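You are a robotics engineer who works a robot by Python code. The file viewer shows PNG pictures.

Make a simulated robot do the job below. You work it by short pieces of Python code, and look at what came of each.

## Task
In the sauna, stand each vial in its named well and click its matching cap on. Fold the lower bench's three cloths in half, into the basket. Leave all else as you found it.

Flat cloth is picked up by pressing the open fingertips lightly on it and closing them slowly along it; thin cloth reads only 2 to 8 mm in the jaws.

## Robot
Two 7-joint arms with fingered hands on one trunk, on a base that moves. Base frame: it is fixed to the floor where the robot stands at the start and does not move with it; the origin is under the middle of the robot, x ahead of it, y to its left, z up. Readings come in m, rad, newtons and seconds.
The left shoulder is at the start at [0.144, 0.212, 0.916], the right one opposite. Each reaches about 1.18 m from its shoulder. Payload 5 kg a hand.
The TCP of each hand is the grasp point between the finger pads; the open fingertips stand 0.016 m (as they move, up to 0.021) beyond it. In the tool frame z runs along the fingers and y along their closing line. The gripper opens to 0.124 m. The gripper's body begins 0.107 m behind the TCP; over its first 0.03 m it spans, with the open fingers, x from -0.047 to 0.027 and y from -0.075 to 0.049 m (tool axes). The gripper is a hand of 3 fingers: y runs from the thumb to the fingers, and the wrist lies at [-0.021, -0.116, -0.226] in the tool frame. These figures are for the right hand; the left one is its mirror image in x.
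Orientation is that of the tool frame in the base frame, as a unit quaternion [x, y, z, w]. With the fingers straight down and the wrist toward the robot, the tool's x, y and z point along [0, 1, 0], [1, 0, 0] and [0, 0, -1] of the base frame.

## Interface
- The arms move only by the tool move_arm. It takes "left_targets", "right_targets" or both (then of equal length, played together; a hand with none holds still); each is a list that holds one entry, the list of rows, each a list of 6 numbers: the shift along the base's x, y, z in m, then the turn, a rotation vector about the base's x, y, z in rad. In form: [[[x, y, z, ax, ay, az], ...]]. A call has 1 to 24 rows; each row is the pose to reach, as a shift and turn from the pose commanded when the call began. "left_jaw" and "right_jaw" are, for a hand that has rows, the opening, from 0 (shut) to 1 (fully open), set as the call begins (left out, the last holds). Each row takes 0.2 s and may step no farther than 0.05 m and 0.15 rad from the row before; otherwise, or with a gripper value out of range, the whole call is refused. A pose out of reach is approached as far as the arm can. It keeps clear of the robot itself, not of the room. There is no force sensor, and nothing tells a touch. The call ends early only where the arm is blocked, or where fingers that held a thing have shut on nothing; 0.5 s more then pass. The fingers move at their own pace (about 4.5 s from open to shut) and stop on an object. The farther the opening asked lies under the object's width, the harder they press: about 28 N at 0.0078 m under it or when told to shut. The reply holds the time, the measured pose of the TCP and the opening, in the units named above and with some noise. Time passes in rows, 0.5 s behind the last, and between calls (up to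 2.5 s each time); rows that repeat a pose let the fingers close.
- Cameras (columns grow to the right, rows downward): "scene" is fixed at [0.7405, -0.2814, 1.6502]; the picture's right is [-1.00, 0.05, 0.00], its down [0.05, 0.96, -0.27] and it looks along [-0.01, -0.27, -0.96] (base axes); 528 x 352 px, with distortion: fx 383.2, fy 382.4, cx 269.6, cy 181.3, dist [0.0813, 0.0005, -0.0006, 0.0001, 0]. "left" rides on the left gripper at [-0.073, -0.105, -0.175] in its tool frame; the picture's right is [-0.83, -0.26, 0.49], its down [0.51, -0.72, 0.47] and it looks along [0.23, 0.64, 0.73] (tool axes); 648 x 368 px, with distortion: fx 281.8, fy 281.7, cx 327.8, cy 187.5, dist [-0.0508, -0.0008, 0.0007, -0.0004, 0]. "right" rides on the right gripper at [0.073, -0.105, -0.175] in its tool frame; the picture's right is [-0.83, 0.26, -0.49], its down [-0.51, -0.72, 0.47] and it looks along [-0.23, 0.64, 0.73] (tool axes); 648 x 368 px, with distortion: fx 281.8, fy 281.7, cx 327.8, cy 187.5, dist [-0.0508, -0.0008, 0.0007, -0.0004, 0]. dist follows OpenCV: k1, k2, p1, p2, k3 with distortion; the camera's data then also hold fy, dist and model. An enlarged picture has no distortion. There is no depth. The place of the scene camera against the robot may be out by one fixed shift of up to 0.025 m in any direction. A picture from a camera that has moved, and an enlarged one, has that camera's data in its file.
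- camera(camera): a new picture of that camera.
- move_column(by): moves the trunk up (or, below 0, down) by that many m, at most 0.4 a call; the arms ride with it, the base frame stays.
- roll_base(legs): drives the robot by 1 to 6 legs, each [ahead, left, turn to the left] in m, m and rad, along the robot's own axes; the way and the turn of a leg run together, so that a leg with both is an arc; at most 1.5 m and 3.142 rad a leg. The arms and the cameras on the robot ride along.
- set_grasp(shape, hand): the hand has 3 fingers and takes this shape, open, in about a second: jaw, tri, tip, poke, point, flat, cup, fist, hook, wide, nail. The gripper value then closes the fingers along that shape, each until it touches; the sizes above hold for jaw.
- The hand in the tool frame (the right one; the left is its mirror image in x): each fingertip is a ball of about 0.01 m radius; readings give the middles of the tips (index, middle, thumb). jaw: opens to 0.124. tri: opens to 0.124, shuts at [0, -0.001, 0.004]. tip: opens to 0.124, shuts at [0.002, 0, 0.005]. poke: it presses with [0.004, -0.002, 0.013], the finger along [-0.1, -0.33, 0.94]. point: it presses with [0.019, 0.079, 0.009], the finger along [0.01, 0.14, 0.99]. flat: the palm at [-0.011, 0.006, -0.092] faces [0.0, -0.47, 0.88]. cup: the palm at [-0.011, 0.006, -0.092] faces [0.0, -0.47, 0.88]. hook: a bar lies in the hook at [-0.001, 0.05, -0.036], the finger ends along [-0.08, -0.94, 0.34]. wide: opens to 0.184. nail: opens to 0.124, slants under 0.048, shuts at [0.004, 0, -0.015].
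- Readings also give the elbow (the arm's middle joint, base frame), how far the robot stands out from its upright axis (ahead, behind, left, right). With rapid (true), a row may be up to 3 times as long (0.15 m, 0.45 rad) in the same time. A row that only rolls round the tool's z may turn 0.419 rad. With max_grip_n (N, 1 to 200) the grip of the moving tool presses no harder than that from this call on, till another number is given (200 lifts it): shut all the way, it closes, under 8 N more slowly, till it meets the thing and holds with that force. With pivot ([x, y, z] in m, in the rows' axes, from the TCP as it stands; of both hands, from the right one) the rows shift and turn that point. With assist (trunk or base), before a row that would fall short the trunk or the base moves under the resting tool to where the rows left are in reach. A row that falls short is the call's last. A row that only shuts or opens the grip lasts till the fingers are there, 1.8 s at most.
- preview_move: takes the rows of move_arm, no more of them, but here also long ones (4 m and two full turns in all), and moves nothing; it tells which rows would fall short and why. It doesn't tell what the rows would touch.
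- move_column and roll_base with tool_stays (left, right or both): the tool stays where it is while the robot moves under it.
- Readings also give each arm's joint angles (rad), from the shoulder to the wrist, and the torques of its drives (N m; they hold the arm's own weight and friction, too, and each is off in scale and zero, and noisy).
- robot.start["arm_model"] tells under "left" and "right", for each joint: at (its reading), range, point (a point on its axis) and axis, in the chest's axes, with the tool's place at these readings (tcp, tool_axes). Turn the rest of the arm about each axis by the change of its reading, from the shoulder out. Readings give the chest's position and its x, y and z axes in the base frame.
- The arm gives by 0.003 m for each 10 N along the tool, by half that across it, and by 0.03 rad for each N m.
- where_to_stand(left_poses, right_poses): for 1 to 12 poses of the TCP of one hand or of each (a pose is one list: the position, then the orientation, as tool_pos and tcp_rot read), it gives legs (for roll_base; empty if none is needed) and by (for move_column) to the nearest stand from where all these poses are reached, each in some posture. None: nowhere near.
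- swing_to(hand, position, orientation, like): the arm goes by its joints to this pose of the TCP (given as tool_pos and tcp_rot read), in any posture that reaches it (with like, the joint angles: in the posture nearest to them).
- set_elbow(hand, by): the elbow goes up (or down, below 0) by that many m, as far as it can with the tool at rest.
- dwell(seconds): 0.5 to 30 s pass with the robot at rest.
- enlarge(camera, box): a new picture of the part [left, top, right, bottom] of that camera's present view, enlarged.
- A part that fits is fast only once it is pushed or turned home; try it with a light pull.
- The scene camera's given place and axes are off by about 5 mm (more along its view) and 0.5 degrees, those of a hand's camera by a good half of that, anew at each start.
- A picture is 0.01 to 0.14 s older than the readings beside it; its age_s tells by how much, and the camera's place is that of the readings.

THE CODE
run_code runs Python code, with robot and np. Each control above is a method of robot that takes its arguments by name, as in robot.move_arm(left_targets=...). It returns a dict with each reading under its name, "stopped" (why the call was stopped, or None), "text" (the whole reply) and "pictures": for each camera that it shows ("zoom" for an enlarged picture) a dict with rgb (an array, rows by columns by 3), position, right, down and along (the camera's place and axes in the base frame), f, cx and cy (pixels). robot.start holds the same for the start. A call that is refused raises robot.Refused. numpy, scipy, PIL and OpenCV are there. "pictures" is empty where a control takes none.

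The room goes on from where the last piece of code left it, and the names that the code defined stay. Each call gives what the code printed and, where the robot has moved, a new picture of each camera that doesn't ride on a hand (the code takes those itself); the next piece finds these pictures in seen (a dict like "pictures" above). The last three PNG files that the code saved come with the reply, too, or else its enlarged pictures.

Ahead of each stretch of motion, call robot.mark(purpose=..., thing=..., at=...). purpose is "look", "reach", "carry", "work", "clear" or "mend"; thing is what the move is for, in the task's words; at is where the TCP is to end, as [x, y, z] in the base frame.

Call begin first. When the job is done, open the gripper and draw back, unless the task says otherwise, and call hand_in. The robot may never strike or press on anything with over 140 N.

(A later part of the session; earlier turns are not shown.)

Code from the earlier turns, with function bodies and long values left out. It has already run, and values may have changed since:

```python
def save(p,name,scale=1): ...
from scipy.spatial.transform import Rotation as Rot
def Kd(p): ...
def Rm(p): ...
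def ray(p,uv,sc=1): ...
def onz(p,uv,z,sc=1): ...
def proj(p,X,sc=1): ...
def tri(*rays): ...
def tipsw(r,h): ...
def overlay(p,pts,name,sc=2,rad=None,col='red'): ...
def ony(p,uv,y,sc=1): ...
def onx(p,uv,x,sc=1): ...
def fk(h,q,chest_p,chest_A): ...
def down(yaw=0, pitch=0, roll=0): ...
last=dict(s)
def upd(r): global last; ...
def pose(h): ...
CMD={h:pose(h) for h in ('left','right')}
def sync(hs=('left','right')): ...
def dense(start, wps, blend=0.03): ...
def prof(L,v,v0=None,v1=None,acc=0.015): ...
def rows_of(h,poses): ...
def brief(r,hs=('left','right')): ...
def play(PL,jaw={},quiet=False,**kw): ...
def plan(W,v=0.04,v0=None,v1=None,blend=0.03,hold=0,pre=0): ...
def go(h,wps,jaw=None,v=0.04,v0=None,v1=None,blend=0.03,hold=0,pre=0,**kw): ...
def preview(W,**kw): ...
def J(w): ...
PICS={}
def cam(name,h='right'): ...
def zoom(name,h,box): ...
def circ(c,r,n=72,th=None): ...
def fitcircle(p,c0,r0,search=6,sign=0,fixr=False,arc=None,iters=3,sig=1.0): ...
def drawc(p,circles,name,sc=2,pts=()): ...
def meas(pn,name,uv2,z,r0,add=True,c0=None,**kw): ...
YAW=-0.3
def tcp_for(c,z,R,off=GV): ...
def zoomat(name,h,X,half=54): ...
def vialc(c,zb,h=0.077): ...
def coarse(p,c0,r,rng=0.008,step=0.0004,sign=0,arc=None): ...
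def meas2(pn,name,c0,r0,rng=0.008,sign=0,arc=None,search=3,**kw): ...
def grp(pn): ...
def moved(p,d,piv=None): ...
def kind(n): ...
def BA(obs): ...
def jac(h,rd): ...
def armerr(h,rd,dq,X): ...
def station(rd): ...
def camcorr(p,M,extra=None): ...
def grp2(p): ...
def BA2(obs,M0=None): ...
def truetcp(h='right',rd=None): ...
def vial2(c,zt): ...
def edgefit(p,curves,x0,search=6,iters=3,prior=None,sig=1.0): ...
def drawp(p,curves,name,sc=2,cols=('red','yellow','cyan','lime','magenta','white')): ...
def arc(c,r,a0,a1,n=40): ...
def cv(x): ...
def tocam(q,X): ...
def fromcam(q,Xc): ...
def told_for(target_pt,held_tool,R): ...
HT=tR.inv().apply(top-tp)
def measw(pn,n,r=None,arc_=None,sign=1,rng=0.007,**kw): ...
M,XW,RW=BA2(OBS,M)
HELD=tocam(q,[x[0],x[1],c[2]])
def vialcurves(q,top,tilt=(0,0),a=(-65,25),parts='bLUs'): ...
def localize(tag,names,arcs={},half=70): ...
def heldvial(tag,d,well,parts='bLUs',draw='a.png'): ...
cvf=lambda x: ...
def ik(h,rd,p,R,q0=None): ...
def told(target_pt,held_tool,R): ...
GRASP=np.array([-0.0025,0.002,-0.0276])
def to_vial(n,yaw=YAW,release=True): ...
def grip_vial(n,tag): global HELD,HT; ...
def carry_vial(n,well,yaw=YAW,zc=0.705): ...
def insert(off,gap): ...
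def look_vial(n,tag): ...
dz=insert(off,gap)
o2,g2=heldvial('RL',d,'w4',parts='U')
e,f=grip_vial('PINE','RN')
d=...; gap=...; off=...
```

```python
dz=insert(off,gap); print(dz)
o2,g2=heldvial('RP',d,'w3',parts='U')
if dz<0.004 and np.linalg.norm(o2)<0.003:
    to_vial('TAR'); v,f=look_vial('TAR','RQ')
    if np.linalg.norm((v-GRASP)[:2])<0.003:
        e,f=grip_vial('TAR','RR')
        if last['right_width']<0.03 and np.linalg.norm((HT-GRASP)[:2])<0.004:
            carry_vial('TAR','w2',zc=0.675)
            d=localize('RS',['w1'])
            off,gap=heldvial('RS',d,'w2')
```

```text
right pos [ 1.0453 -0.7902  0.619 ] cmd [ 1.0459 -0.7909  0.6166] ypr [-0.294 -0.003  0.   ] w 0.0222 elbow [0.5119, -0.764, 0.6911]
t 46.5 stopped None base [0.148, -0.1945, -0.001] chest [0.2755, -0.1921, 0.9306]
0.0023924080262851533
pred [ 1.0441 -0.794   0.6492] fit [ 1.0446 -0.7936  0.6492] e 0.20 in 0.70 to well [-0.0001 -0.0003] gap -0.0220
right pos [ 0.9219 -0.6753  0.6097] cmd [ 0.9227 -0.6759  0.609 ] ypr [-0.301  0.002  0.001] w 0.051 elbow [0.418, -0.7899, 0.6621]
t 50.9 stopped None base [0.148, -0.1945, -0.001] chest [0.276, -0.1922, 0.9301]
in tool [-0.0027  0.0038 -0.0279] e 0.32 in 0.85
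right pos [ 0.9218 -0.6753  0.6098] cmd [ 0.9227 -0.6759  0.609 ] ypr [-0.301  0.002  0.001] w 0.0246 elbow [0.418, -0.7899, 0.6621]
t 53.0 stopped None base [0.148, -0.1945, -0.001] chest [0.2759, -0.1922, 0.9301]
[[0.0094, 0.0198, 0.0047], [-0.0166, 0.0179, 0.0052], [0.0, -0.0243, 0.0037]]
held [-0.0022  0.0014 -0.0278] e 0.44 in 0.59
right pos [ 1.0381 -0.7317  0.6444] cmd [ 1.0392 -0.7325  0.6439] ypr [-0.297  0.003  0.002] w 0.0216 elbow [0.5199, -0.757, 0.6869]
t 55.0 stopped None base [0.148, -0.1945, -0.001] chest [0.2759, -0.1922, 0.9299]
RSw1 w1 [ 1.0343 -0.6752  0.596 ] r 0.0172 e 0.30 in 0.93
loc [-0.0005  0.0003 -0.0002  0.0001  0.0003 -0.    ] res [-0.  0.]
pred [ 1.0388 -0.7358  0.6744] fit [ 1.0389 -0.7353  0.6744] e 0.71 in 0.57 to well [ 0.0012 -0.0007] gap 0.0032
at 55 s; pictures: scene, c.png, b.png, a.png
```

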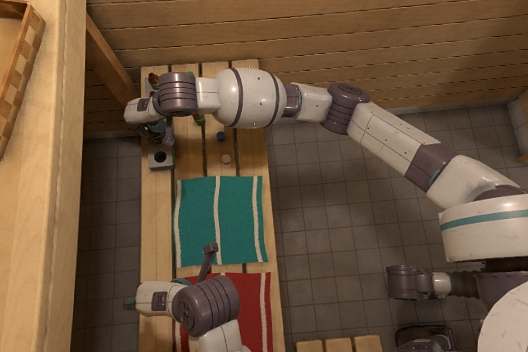

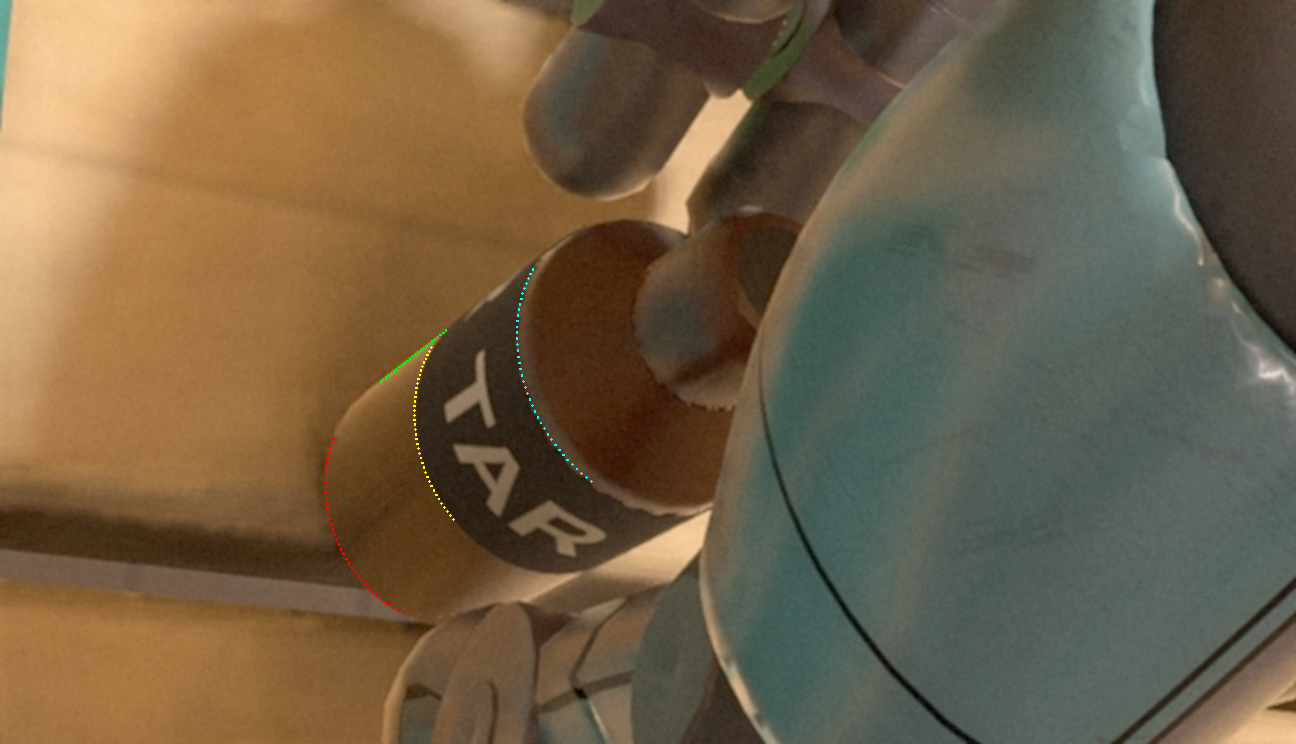

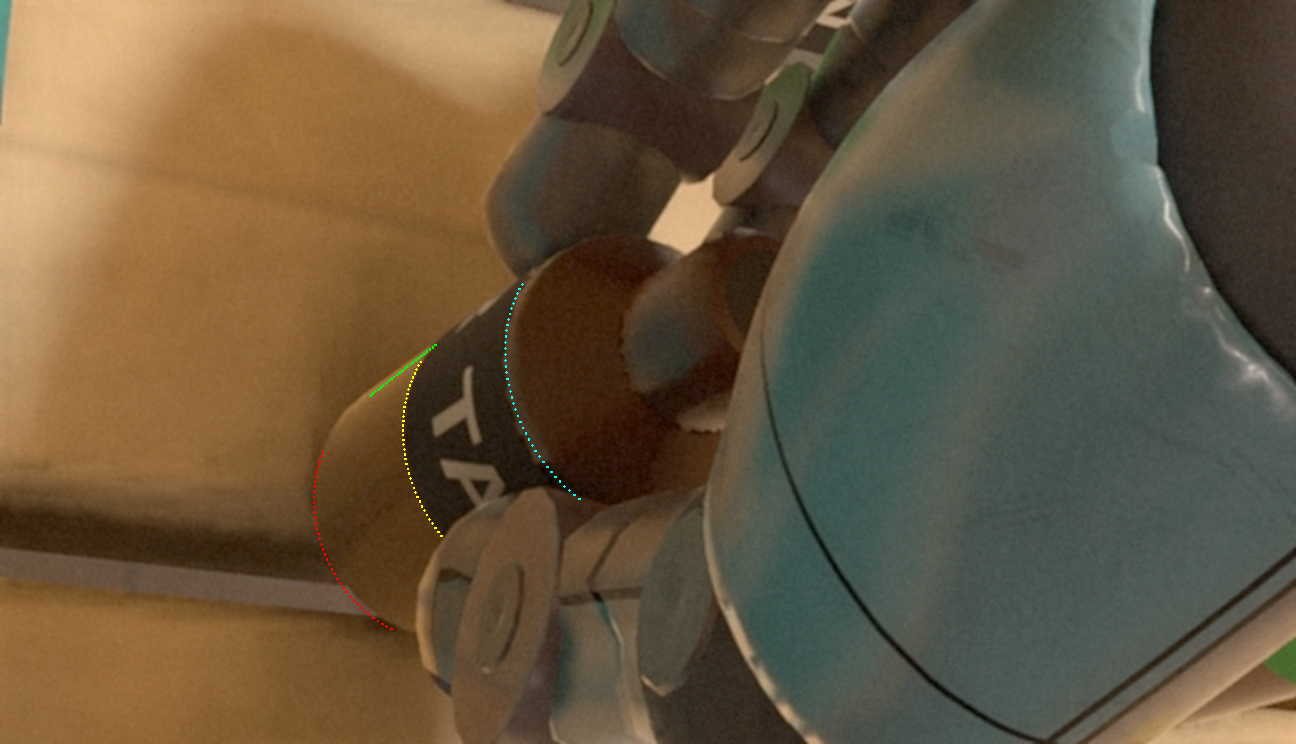

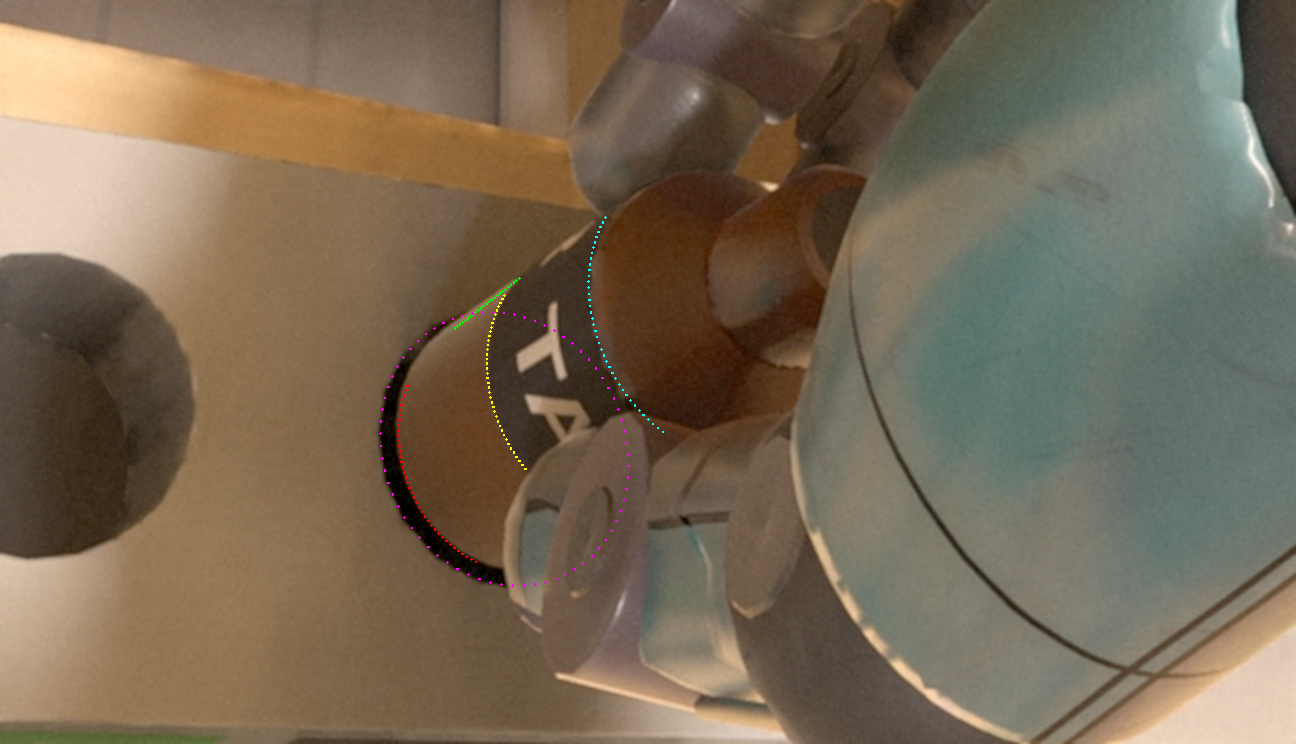

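```python
dz=insert(np.array([0.0012,-0.0012,0]),gap); print(dz)
o2,g2=heldvial('RT',d,'w2',parts='L')
if dz<0.004 and np.linalg.norm(o2)<0.003:
    to_vial('BIRCH'); v,f=look_vial('BIRCH','RU')
    if np.linalg.norm((v-GRASP)[:2])<0.003:
        e,f=grip_vial('BIRCH','RV')
        if last['right_width']<0.03 and np.linalg.norm((HT-GRASP)[:2])<0.004:
            tgt=told(XW['w1']+[0,0,0.0752+0.004],HT,down(YAW))+[0.0008,-0.001,-0.001]; p0=CMD['right'][0]
            robot.mark(purpose='carry',thing='BIRCH vial',at=list(tgt-[0,0,0.028]))
            go('right',[(np.r_[p0[:2],0.665],),(np.array([0.965,-0.70,0.672]),),(np.r_[tgt[:2],0.668],),(tgt,)],blend=0.035,v=0.035)
            d=localize('RW',['w1'],arcs={'w1':(-75,45)})
            off,gap=heldvial('RW',d,'w1')
```

```text
right pos [ 1.0396 -0.7324  0.6187] cmd [ 1.04   -0.7333  0.6171] ypr [-0.297  0.002  0.001] w 0.0216 elbow [0.514, -0.7551, 0.6768]
t 56.6 stopped None base [0.148, -0.1945, -0.001] chest [0.2758, -0.1922, 0.93]
0.0015963402155362294
pred [ 1.0401 -0.7363  0.6489] fit [ 1.0402 -0.736   0.6489] e 0.10 in 1.00 to well [-0.0001 -0.    ] gap -0.0223
right pos [ 0.9236 -0.7958  0.6093] cmd [ 0.9245 -0.7965  0.6083] ypr [-0.298  0.002  0.004] w 0.0486 elbow [0.3909, -0.8119, 0.686]
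t 60.9 stopped None base [0.148, -0.1945, -0.001] chest [0.2757, -0.1922, 0.931]
in tool [-0.0022  0.0034 -0.0276] e 0.41 in 0.92
right pos [ 0.9235 -0.7958  0.609 ] cmd [ 0.9245 -0.7965  0.6083] ypr [-0.301  0.002  0.001] w 0.022 elbow [0.3909, -0.8119, 0.686]
t 62.8 stopped None base [0.148, -0.1945, -0.001] chest [0.2757, -0.1922, 0.9309]
[[0.0091, 0.0189, 0.0052], [-0.0157, 0.0181, 0.0051], [0.0003, -0.025, 0.0033]]
held [-0.0035  0.0001 -0.0279] e 0.61 in 0.63
right pos [ 1.0367 -0.6737  0.6449] cmd [ 1.037  -0.6742  0.644 ] ypr [-0.298 -0.001  0.002] w 0.0209 elbow [0.5289, -0.743, 0.6761]
t 65.3 stopped None base [0.148, -0.1945, -0.001] chest [0.2757, -0.1922, 0.9309]
RWw1 w1 [ 1.0344 -0.6747  0.596 ] r 0.0172 e 0.30 in 0.84
loc [-0.0006  0.0002 -0.0003  0.0002  0.0003 -0.0001] res [-0.   0.1]
pred [ 1.0351 -0.6783  0.6747] fit [ 1.0366 -0.6784  0.6747] e 0.64 in 0.61 to well [-0.001   0.0001] gap 0.0035
at 65 s; pictures: scene, c.png, b.png, a.png
```

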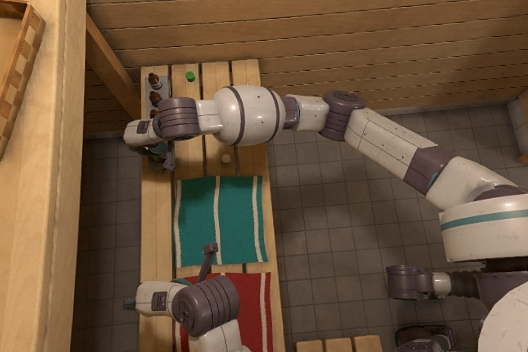

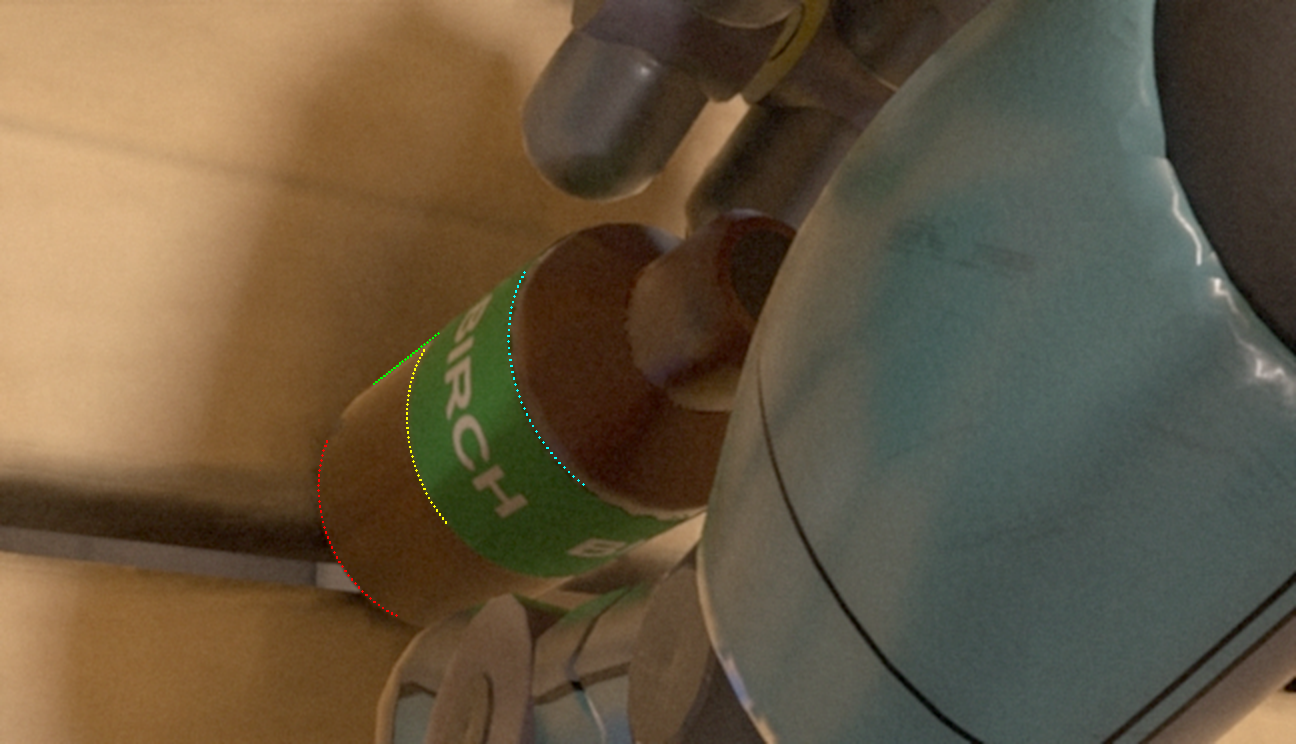

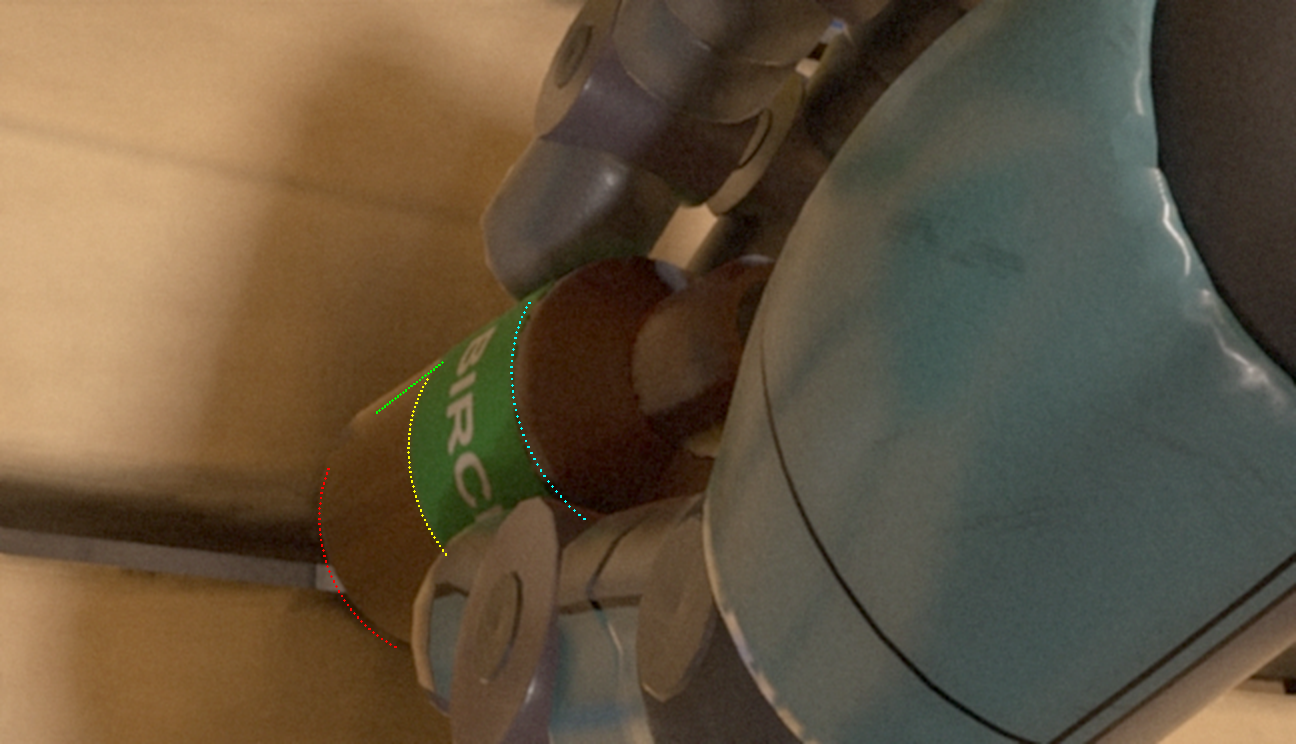

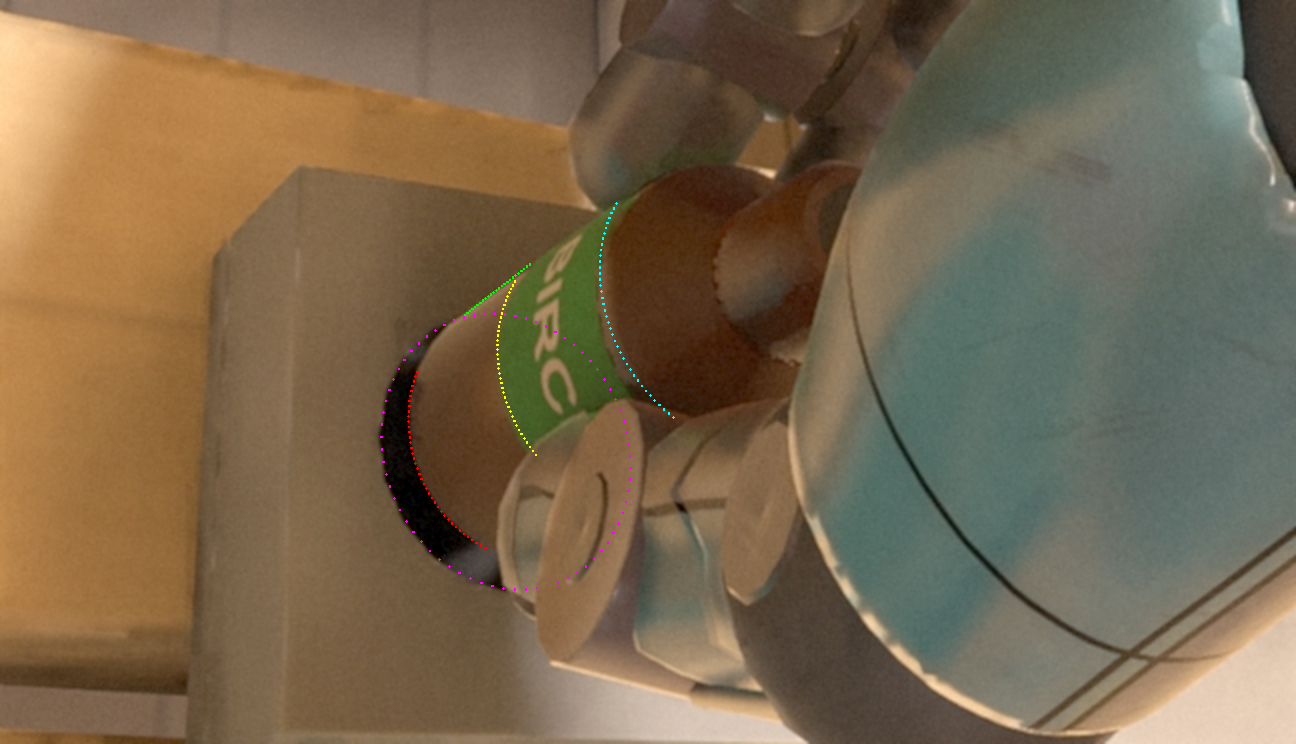

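```python
q=camcorr(PICS['RWv'],M,d); top=fromcam(q,HELD)
def cvt(x,parts='bLUs'):
    t=np.array([x[0],x[1],top[2]]); cs=vialcurves(q,t,x[2:4],parts=parts)
    R=Rot.from_rotvec([x[2],x[3],0]); piv=t-[0,0,0.035]; az=np.degrees(np.arctan2(*(q['position']-t)[[1,0]]))
    cs.append(piv+R.apply(arc(t-[0,0,0.0139],0.0084,az-40,az+50)-piv))
    cs.append(piv+R.apply(arc(t-[0,0,0.0235],0.0158,az-150,az-100)-piv))
    return cs
x,e,f=edgefit(q,cvt,[1.0366,-0.6784,0,0],search=9,iters=5); print(x,e,f); drawp(q,cvt(x),'a.png')
t=np.array([x[0],x[1],top[2]]); Rt=Rot.from_rotvec([x[2],x[3],0]); bot=t-[0,0,0.035]+Rt.apply([0,0,-0.040]); print('bottom',bot,XW['w1']-bot)
```

```text
[ 1.0353 -0.6782 -0.0028 -0.0433] 0.39457389713385005 0.8222222222222222
bottom [ 1.0371 -0.6783  0.5997] [-0.0015  0.0001 -0.0037]
at 65 s; pictures: a.png
```

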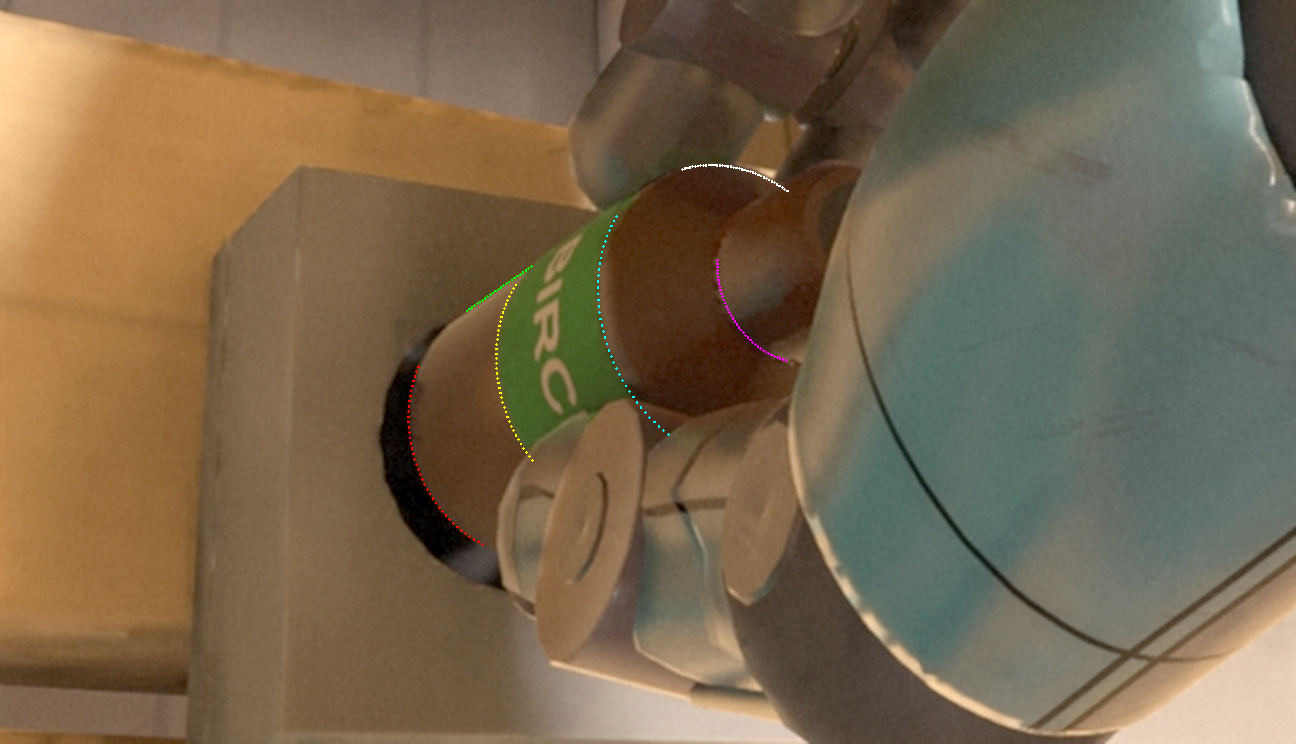

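```python
p0,R0c=CMD['right']; R1=Rot.from_rotvec([0,0.035,0])*R0c
r=go('right',[(p0-[0,0,0.001],R1),(p0-[0,0,0.0037+0.0235],R1)],v=0.008,v0=0.006,v1=0.003,blend=0.001)
o2,g2=heldvial('RX',d,'w1',parts='U')
q=camcorr(PICS['RDz3'],M); c=XW['cw']; az=np.degrees(np.arctan2(*(q['position']-c)[[1,0]]))
def capc(q,c,r,h,a=(-75,75),far=(100,260)):
    c=np.array(c); az=np.degrees(np.arctan2(*(q['position']-c)[[1,0]])); dist=np.linalg.norm((q['position']-c)[:2]); out=[arc(c,r-0.0002,az+far[0],az+far[1]),arc(c-[0,0,h],r,az+a[0],az+a[1])]
    for sg in (-1,1):
        th=np.radians(az)+sg*np.arccos(r/dist); out.append(np.array([c+[r*np.cos(th),r*np.sin(th),-z] for z in np.linspace(0.003,h-0.002,20)]))
    return out
cvc=lambda x:capc(q,[x[0],x[1],c[2]],x[2],x[3])
x,e,f=edgefit(q,cvc,[c[0],c[1],0.0125,0.019],search=8,iters=4); print('cap',x,e,f,c,'bench',c[2]-x[3]); drawp(q,cvc(x),'b.png')
q=camcorr(PICS['RBz2'],M)
for n in ('cw','cb','cy'):
    c=XW[n]; x,e,f=edgefit(q,cvc,[c[0],c[1],0.0125,0.019],search=6,iters=4); print(n,x,e,f,c)
```

```text
right pos [ 1.0363 -0.6737  0.6183] cmd [ 1.037  -0.6742  0.6168] ypr [-0.297  0.03  -0.007] w 0.0209 elbow [0.528, -0.7382, 0.669]
t 66.9 stopped None base [0.148, -0.1945, -0.001] chest [0.2756, -0.1922, 0.931]
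pred [ 1.0358 -0.6786  0.6479] fit [ 1.0336 -0.6789  0.6479] e 0.97 in 0.53 to well [0.002  0.0007] gap -0.0233
cap [ 0.8514 -0.6707  0.0125  0.0214] 0.4825348307402575 0.725 [ 0.8506 -0.6706  0.5815] bench 0.5600925953871957
cw [ 0.8508 -0.6706  0.0125  0.0214] 0.3946613923688063 0.7333333333333333 [ 0.8506 -0.6706  0.5815]
cb [ 0.8651 -0.7438  0.0127  0.0205] 0.10707545256609063 0.8833333333333333 [ 0.8651 -0.7439  0.5815]
cy [ 0.8319 -0.8131  0.0129  0.0199] 0.2949916611020259 0.85 [ 0.8323 -0.8133  0.5815]
at 67 s; pictures: scene, a.png, b.png
```

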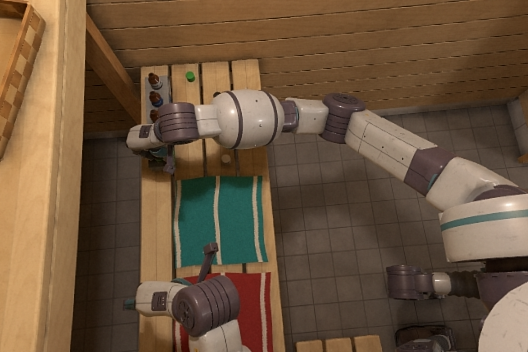

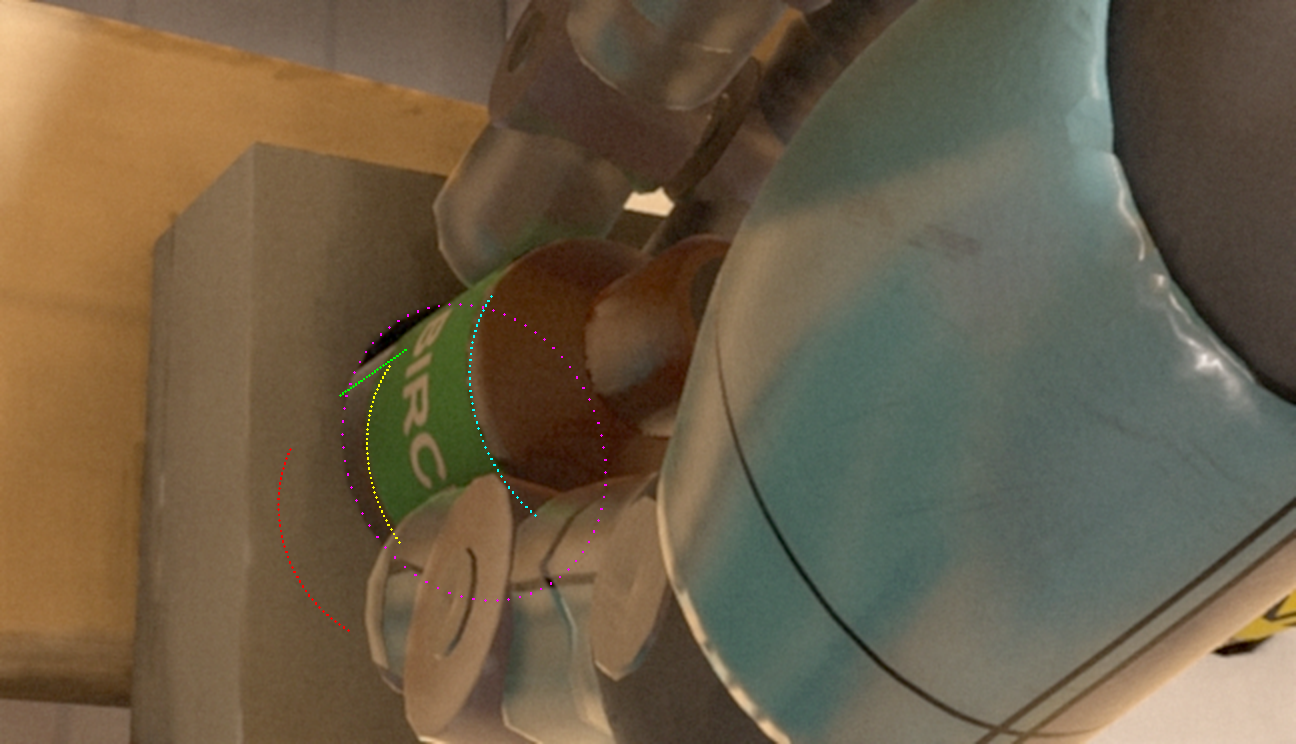

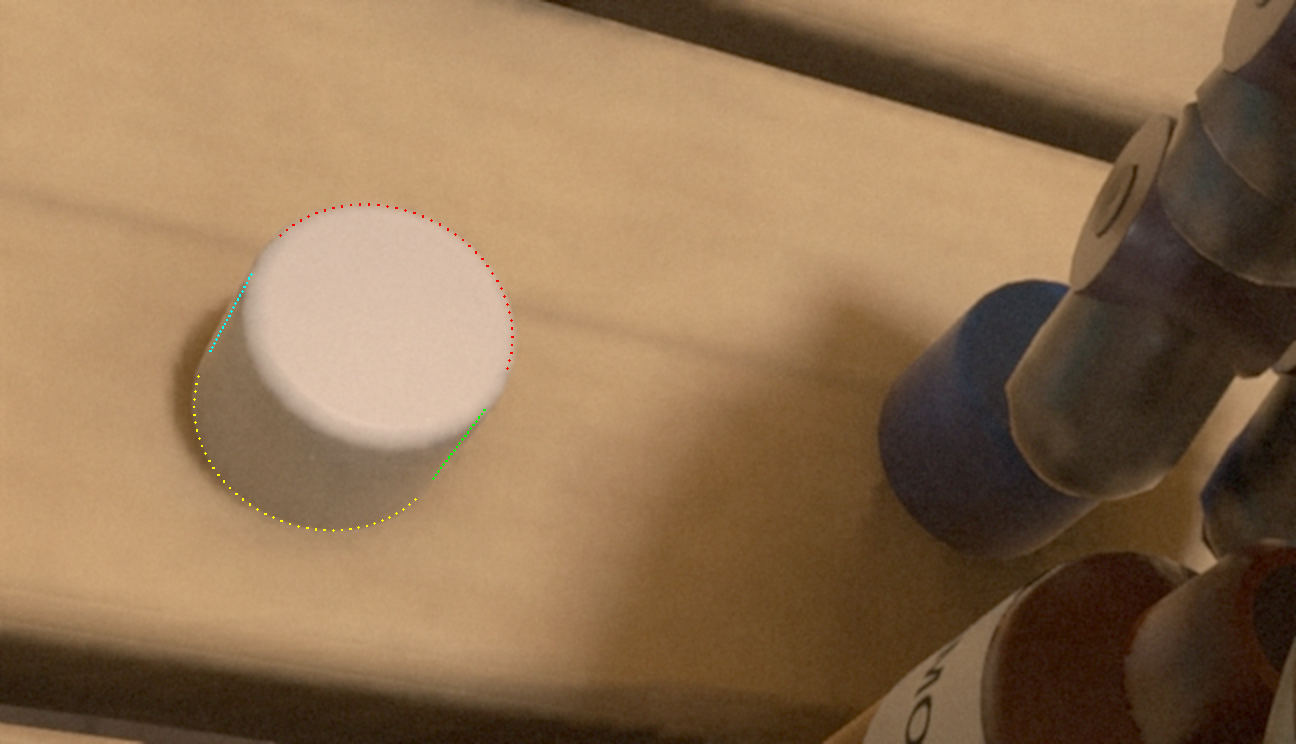

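```python
CG=np.array([-0.002,0.001,-0.0005])
def to_cap(n,thing,R=None,zc=0.685,jaw0=0.05,via=None,cg=None):
    R=down(YAW) if R is None else R
    g=told(XW[n],CG if cg is None else cg,R)+[0.0008,-0.0007,-0.0005]; p0=CMD['right'][0]
    robot.mark(purpose='clear',thing='vial in its well',at=[p0[0],p0[1],zc])
    go('right',[(p0+[0,0,0.0005],)],jaw=J(jaw0),hold=2,quiet=True)
    robot.mark(purpose='reach',thing=thing,at=list(g))
    mid=p0+(g-p0)*min(0.5,0.08/np.linalg.norm((g-p0)[:2]))
    return go('right',[(np.r_[p0[:2],zc],),(np.r_[mid[:2],zc],),(np.r_[g[:2],0.635],R),(g,)],blend=0.03,v1=0.005)
def fitcap(tag,c0,a=(-70,40),far=(190,260),use=(0,1,2),search=8,draw='a.png',d=None):
    p=zoomat(tag,'right',c0-[0,0,0.008],60); q=camcorr(p,M,d)
    cv=lambda x:[c for i,c in enumerate(capc(q,[x[0],x[1],c0[2]],0.0127,0.021,a,far)) if i in use]
    x,e,f=edgefit(q,cv,c0[:2],search=search,iters=4); c=np.r_[x,c0[2]]; tp,tR=truetcp()
    print('cap',c,'in tool',tR.inv().apply(c-tp),'e %.2f in %.2f'%(e,f)); drawp(q,cv(x),draw); return c,q,f
to_cap('cw','white SMOKE cap')
c,q,f=fitcap('CA',XW['cw'])
```

```text
right pos [ 0.8491 -0.6687  0.5785] cmd [ 0.8499 -0.6696  0.5779] ypr [-0.295 -0.001  0.002] w 0.0493 elbow [0.3411, -0.801, 0.6529]
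t 71.5 stopped None base [0.148, -0.1945, -0.001] chest [0.2756, -0.1922, 0.9311]
cap [ 0.8517 -0.6709  0.5815] in tool [-0.002   0.0021 -0.0004] e 0.56 in 0.72
at 71 s; pictures: scene, a.png
```

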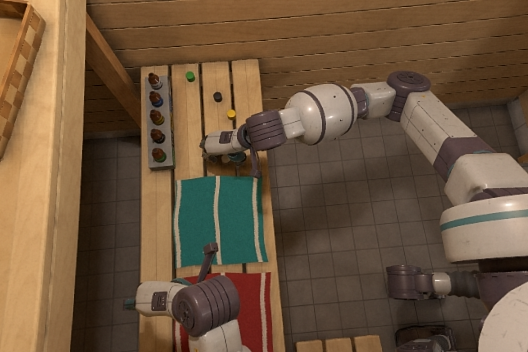

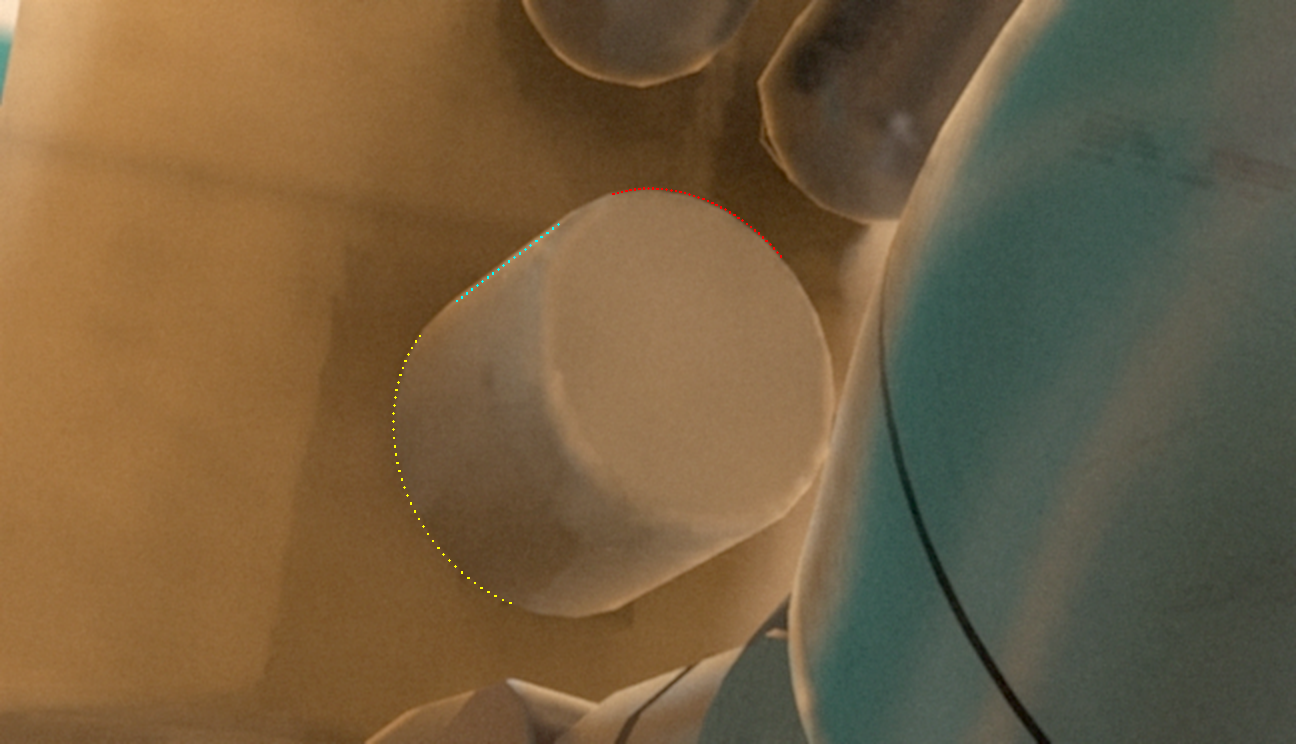

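```python
VW={'SMOKE':'w5','MINT':'w4','PINE':'w3','TAR':'w2','BIRCH':'w1'}
ZM=XW['w1'][2]-0.0244+0.0765
for n,w in VW.items():
    p=zoomat('SM'+n,'scene',XW[w]+[0,0,0.03],44); q=camcorr(p,M)
    c=coarse(q,np.r_[XW[w][:2],ZM],0.0055,rng=0.004,sign=1); c,r_,e,f=fitcircle(q,c,0.0055,search=2,fixr=True); print(n,c,c-XW[w],'%.2f %.2f'%(e,f))
drawc(q,[(c,0.0055),(XW[w],RW)],'b.png')
r=go('right',[(CMD['right'][0]+[0.0005,0,-0.003],)],jaw=0,hold=7,max_grip_n=30)
print(last['right_fingertips'])
c,q,f=fitcap('CB',XW['cw'],a=(-70,10),far=(150,215))
```

```text
SMOKE [ 1.0536 -0.912   0.6481] [ 0.0002 -0.0025  0.0521] 0.56 0.38
MINT [ 1.0481 -0.8525  0.6481] [-0.0008 -0.0008  0.0521] 0.10 0.73
PINE [ 1.0455 -0.7957  0.6481] [ 0.0011 -0.0018  0.0521] 0.67 0.34
TAR [ 1.0415 -0.7373  0.6481] [ 0.0014 -0.0013  0.0521] 0.69 0.34
BIRCH [ 1.0355 -0.6801  0.6481] [-0.0001 -0.0019  0.0521] 0.65 0.31
right pos [ 0.8495 -0.6685  0.5767] cmd [ 0.8504 -0.6696  0.5749] ypr [-0.295  0.     0.003] w 0.0114 elbow [0.3409, -0.801, 0.6521]
t 73.5 stopped None base [0.148, -0.1945, -0.001] chest [0.2754, -0.1921, 0.9311]
[[0.0128, 0.0072, 0.0045], [-0.0168, 0.0137, 0.0052], [-0.001, -0.0215, 0.0027]]
cap [ 0.8503 -0.6717  0.5815] in tool [-0.0035  0.0007 -0.0022] e 0.98 in 0.50
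at 73 s; pictures: scene, b.png, a.png
```

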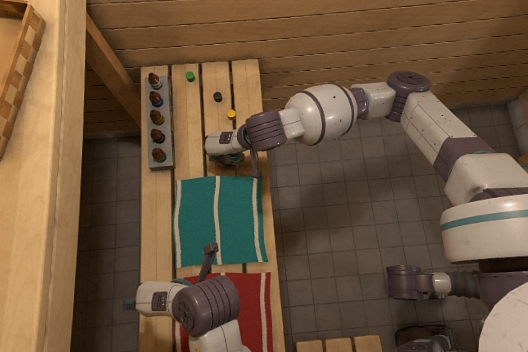

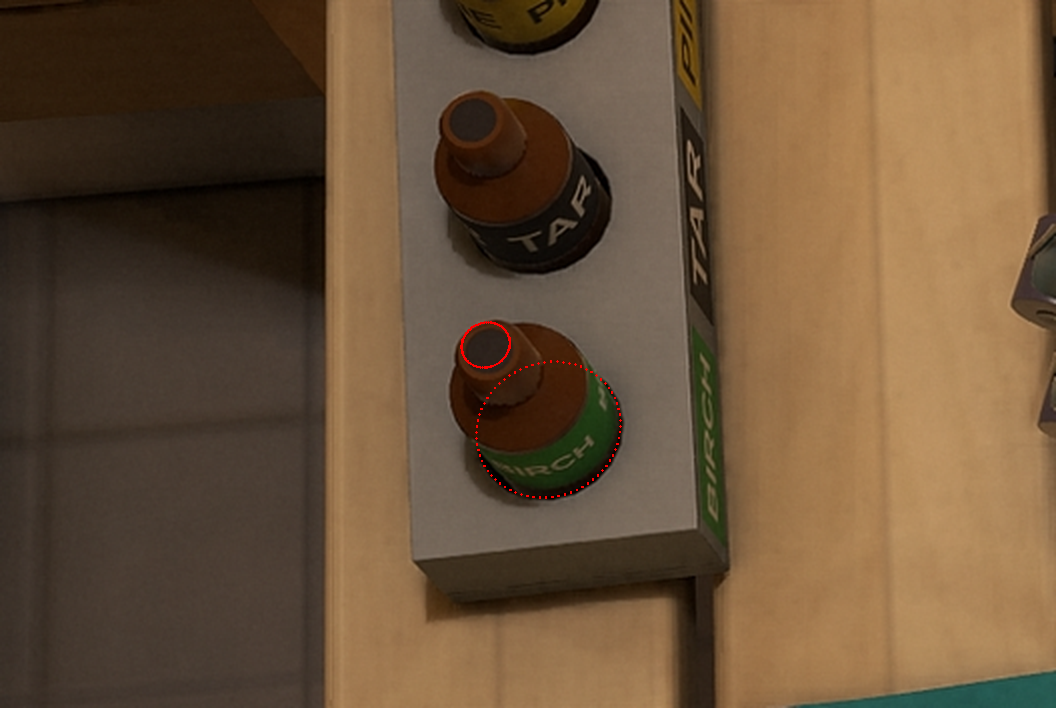

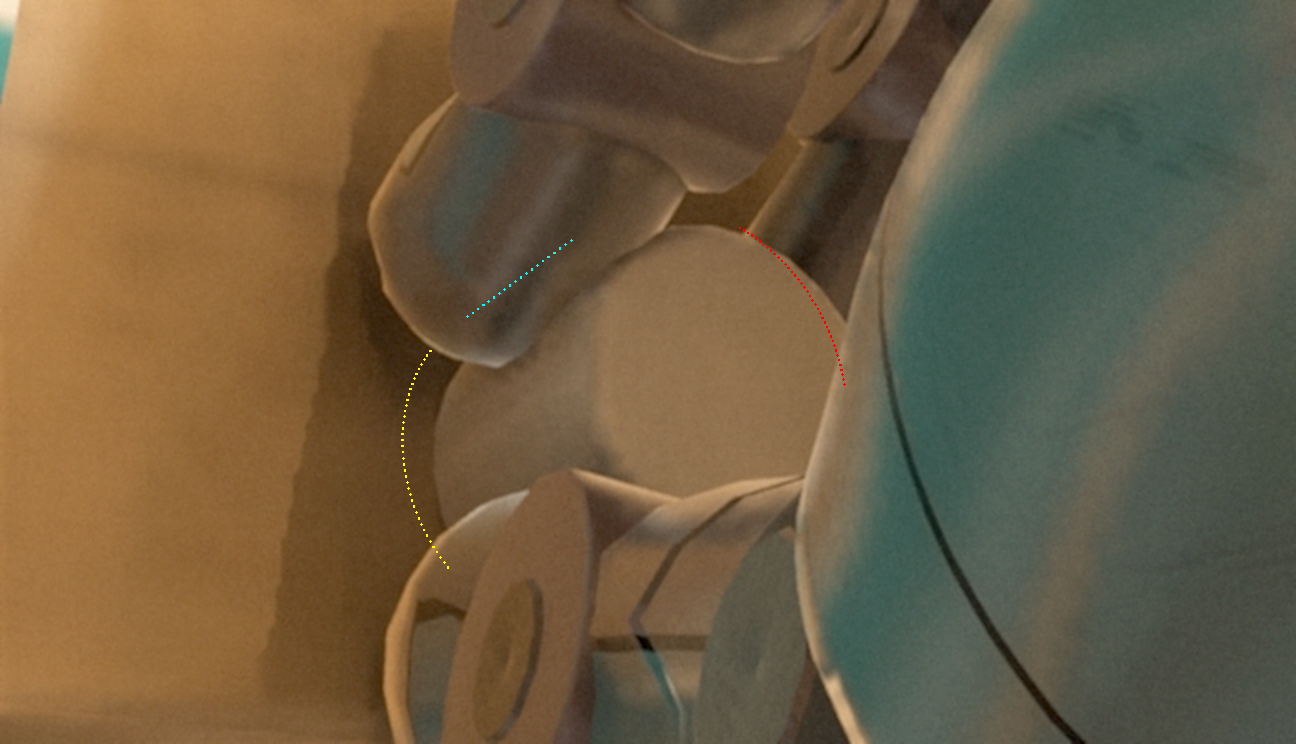

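```python
tp,tR=truetcp(); c0=tp+tR.apply([-0.0055,-0.001,0]); c0[2]=XW['cw'][2]
def capheld(q,c,tilt=(0,0),b=(-58,-12),far=(165,235),near=None):
    c=np.array(c); az=np.degrees(np.arctan2(*(q['position']-c)[[1,0]])); R=Rot.from_rotvec([tilt[0],tilt[1],0]); piv=c-[0,0,0.01]
    out=[arc(c,0.0125,az+far[0],az+far[1]),arc(c-[0,0,0.021],0.0127,az+b[0],az+b[1])]
    if near: out.append(arc(c,0.0125,az+near[0],az+near[1]))
    return [piv+R.apply(o-piv) for o in out]
q=camcorr(PICS['CB'],M)
x,e,f=edgefit(q,lambda x:capheld(q,[x[0],x[1],c0[2]]),c0[:2],search=12,iters=4); c=np.r_[x,c0[2]]; print(c,e,f,tR.inv().apply(c-tp))
drawp(q,capheld(q,c)+[circ(c,0.0125,36),circ(c-[0,0,.021],0.0127,36)],'a.png')
def circ3(T):
    T=np.array(T)[:,:2]; A=2*(T[1:]-T[0]); b=(T[1:]**2).sum(1)-(T[0]**2).sum(); c=np.linalg.solve(A,b); return c,np.linalg.norm(T[0]-c)
print(circ3(last['right_fingertips']))
```

```text
[ 0.8495 -0.6743  0.5815] 0.20877498352423166 0.9375 [-0.0062  0.0006 -0.0022]
(array([-0.0047, -0.002 ]), np.float64(0.019822958249376833))
at 73 s; pictures: a.png
```

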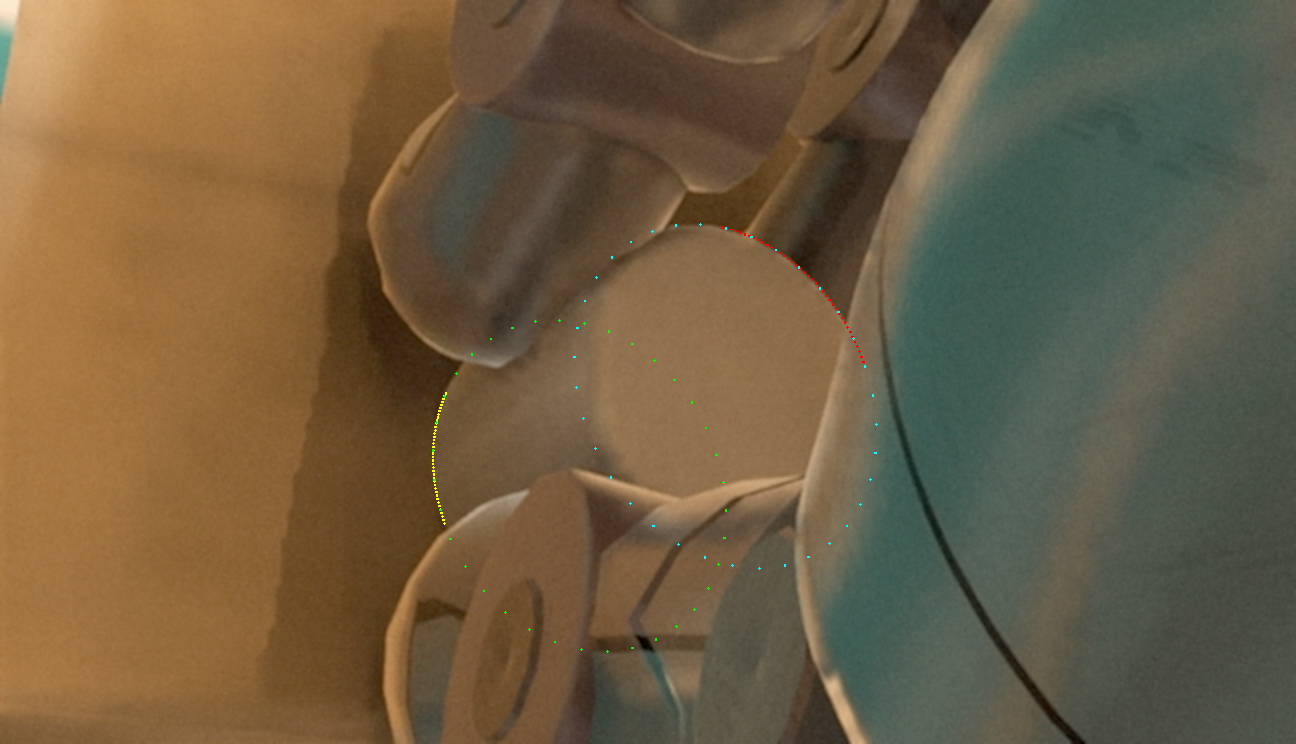

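```python
HELD=tocam(q,c); HT=tR.inv().apply(c-tp); ZM=0.649
def carry_cap(n,thing,R=None,gap=0.008):
    R=down(YAW) if R is None else R
    m=XW.get('m'+n,np.r_[XW[VW[n]][:2],ZM])
    tgt=told(m+[0,0,0.021+gap],HT,R)+[0.0008,-0.0008,-0.001]; p0=CMD['right'][0]
    robot.mark(purpose='carry',thing=thing,at=list(tgt-[0,0,gap+0.014]))
    mid=tgt+(p0-tgt)*min(0.6,0.075/np.linalg.norm((tgt-p0)[:2]))
    return go('right',[(np.r_[p0[:2],0.63],),(np.r_[mid[:2],tgt[2]+0.018],R),(tgt+[0,0,0.016],),(tgt,)],blend=0.03,v1=0.006)
carry_cap('SMOKE','white SMOKE cap'); print(last['right_fingertips'],circ3(last['right_fingertips']))
p=cam('CC'); save(p,'b.png',2)
p=zoomat('CCv','right',np.r_[XW['w5'][:2],ZM],70); q=camcorr(p,M); m=np.r_[XW['w5'][:2],ZM]
drawp(q,capheld(q,fromcam(q,HELD))+vialcurves(q,m,parts='LU')+[circ(m,0.0055,36),circ(XW['w5'],RW)],'a.png')
```

```text
right pos [ 1.0552 -0.9011  0.673 ] cmd [ 1.0558 -0.9013  0.6719] ypr [-0.301  0.     0.   ] w 0.0 elbow [0.538, -0.7749, 0.743]
t 76.6 stopped None base [0.148, -0.1945, -0.001] chest [0.2756, -0.1922, 0.931]
[[0.0087, -0.0065, 0.0003], [-0.0159, 0.0128, 0.0062], [-0.0003, -0.0195, 0.0043]] (array([-0.0091, -0.0038]), np.float64(0.01796696683479645))
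at 77 s; pictures: scene, b.png, a.png
```

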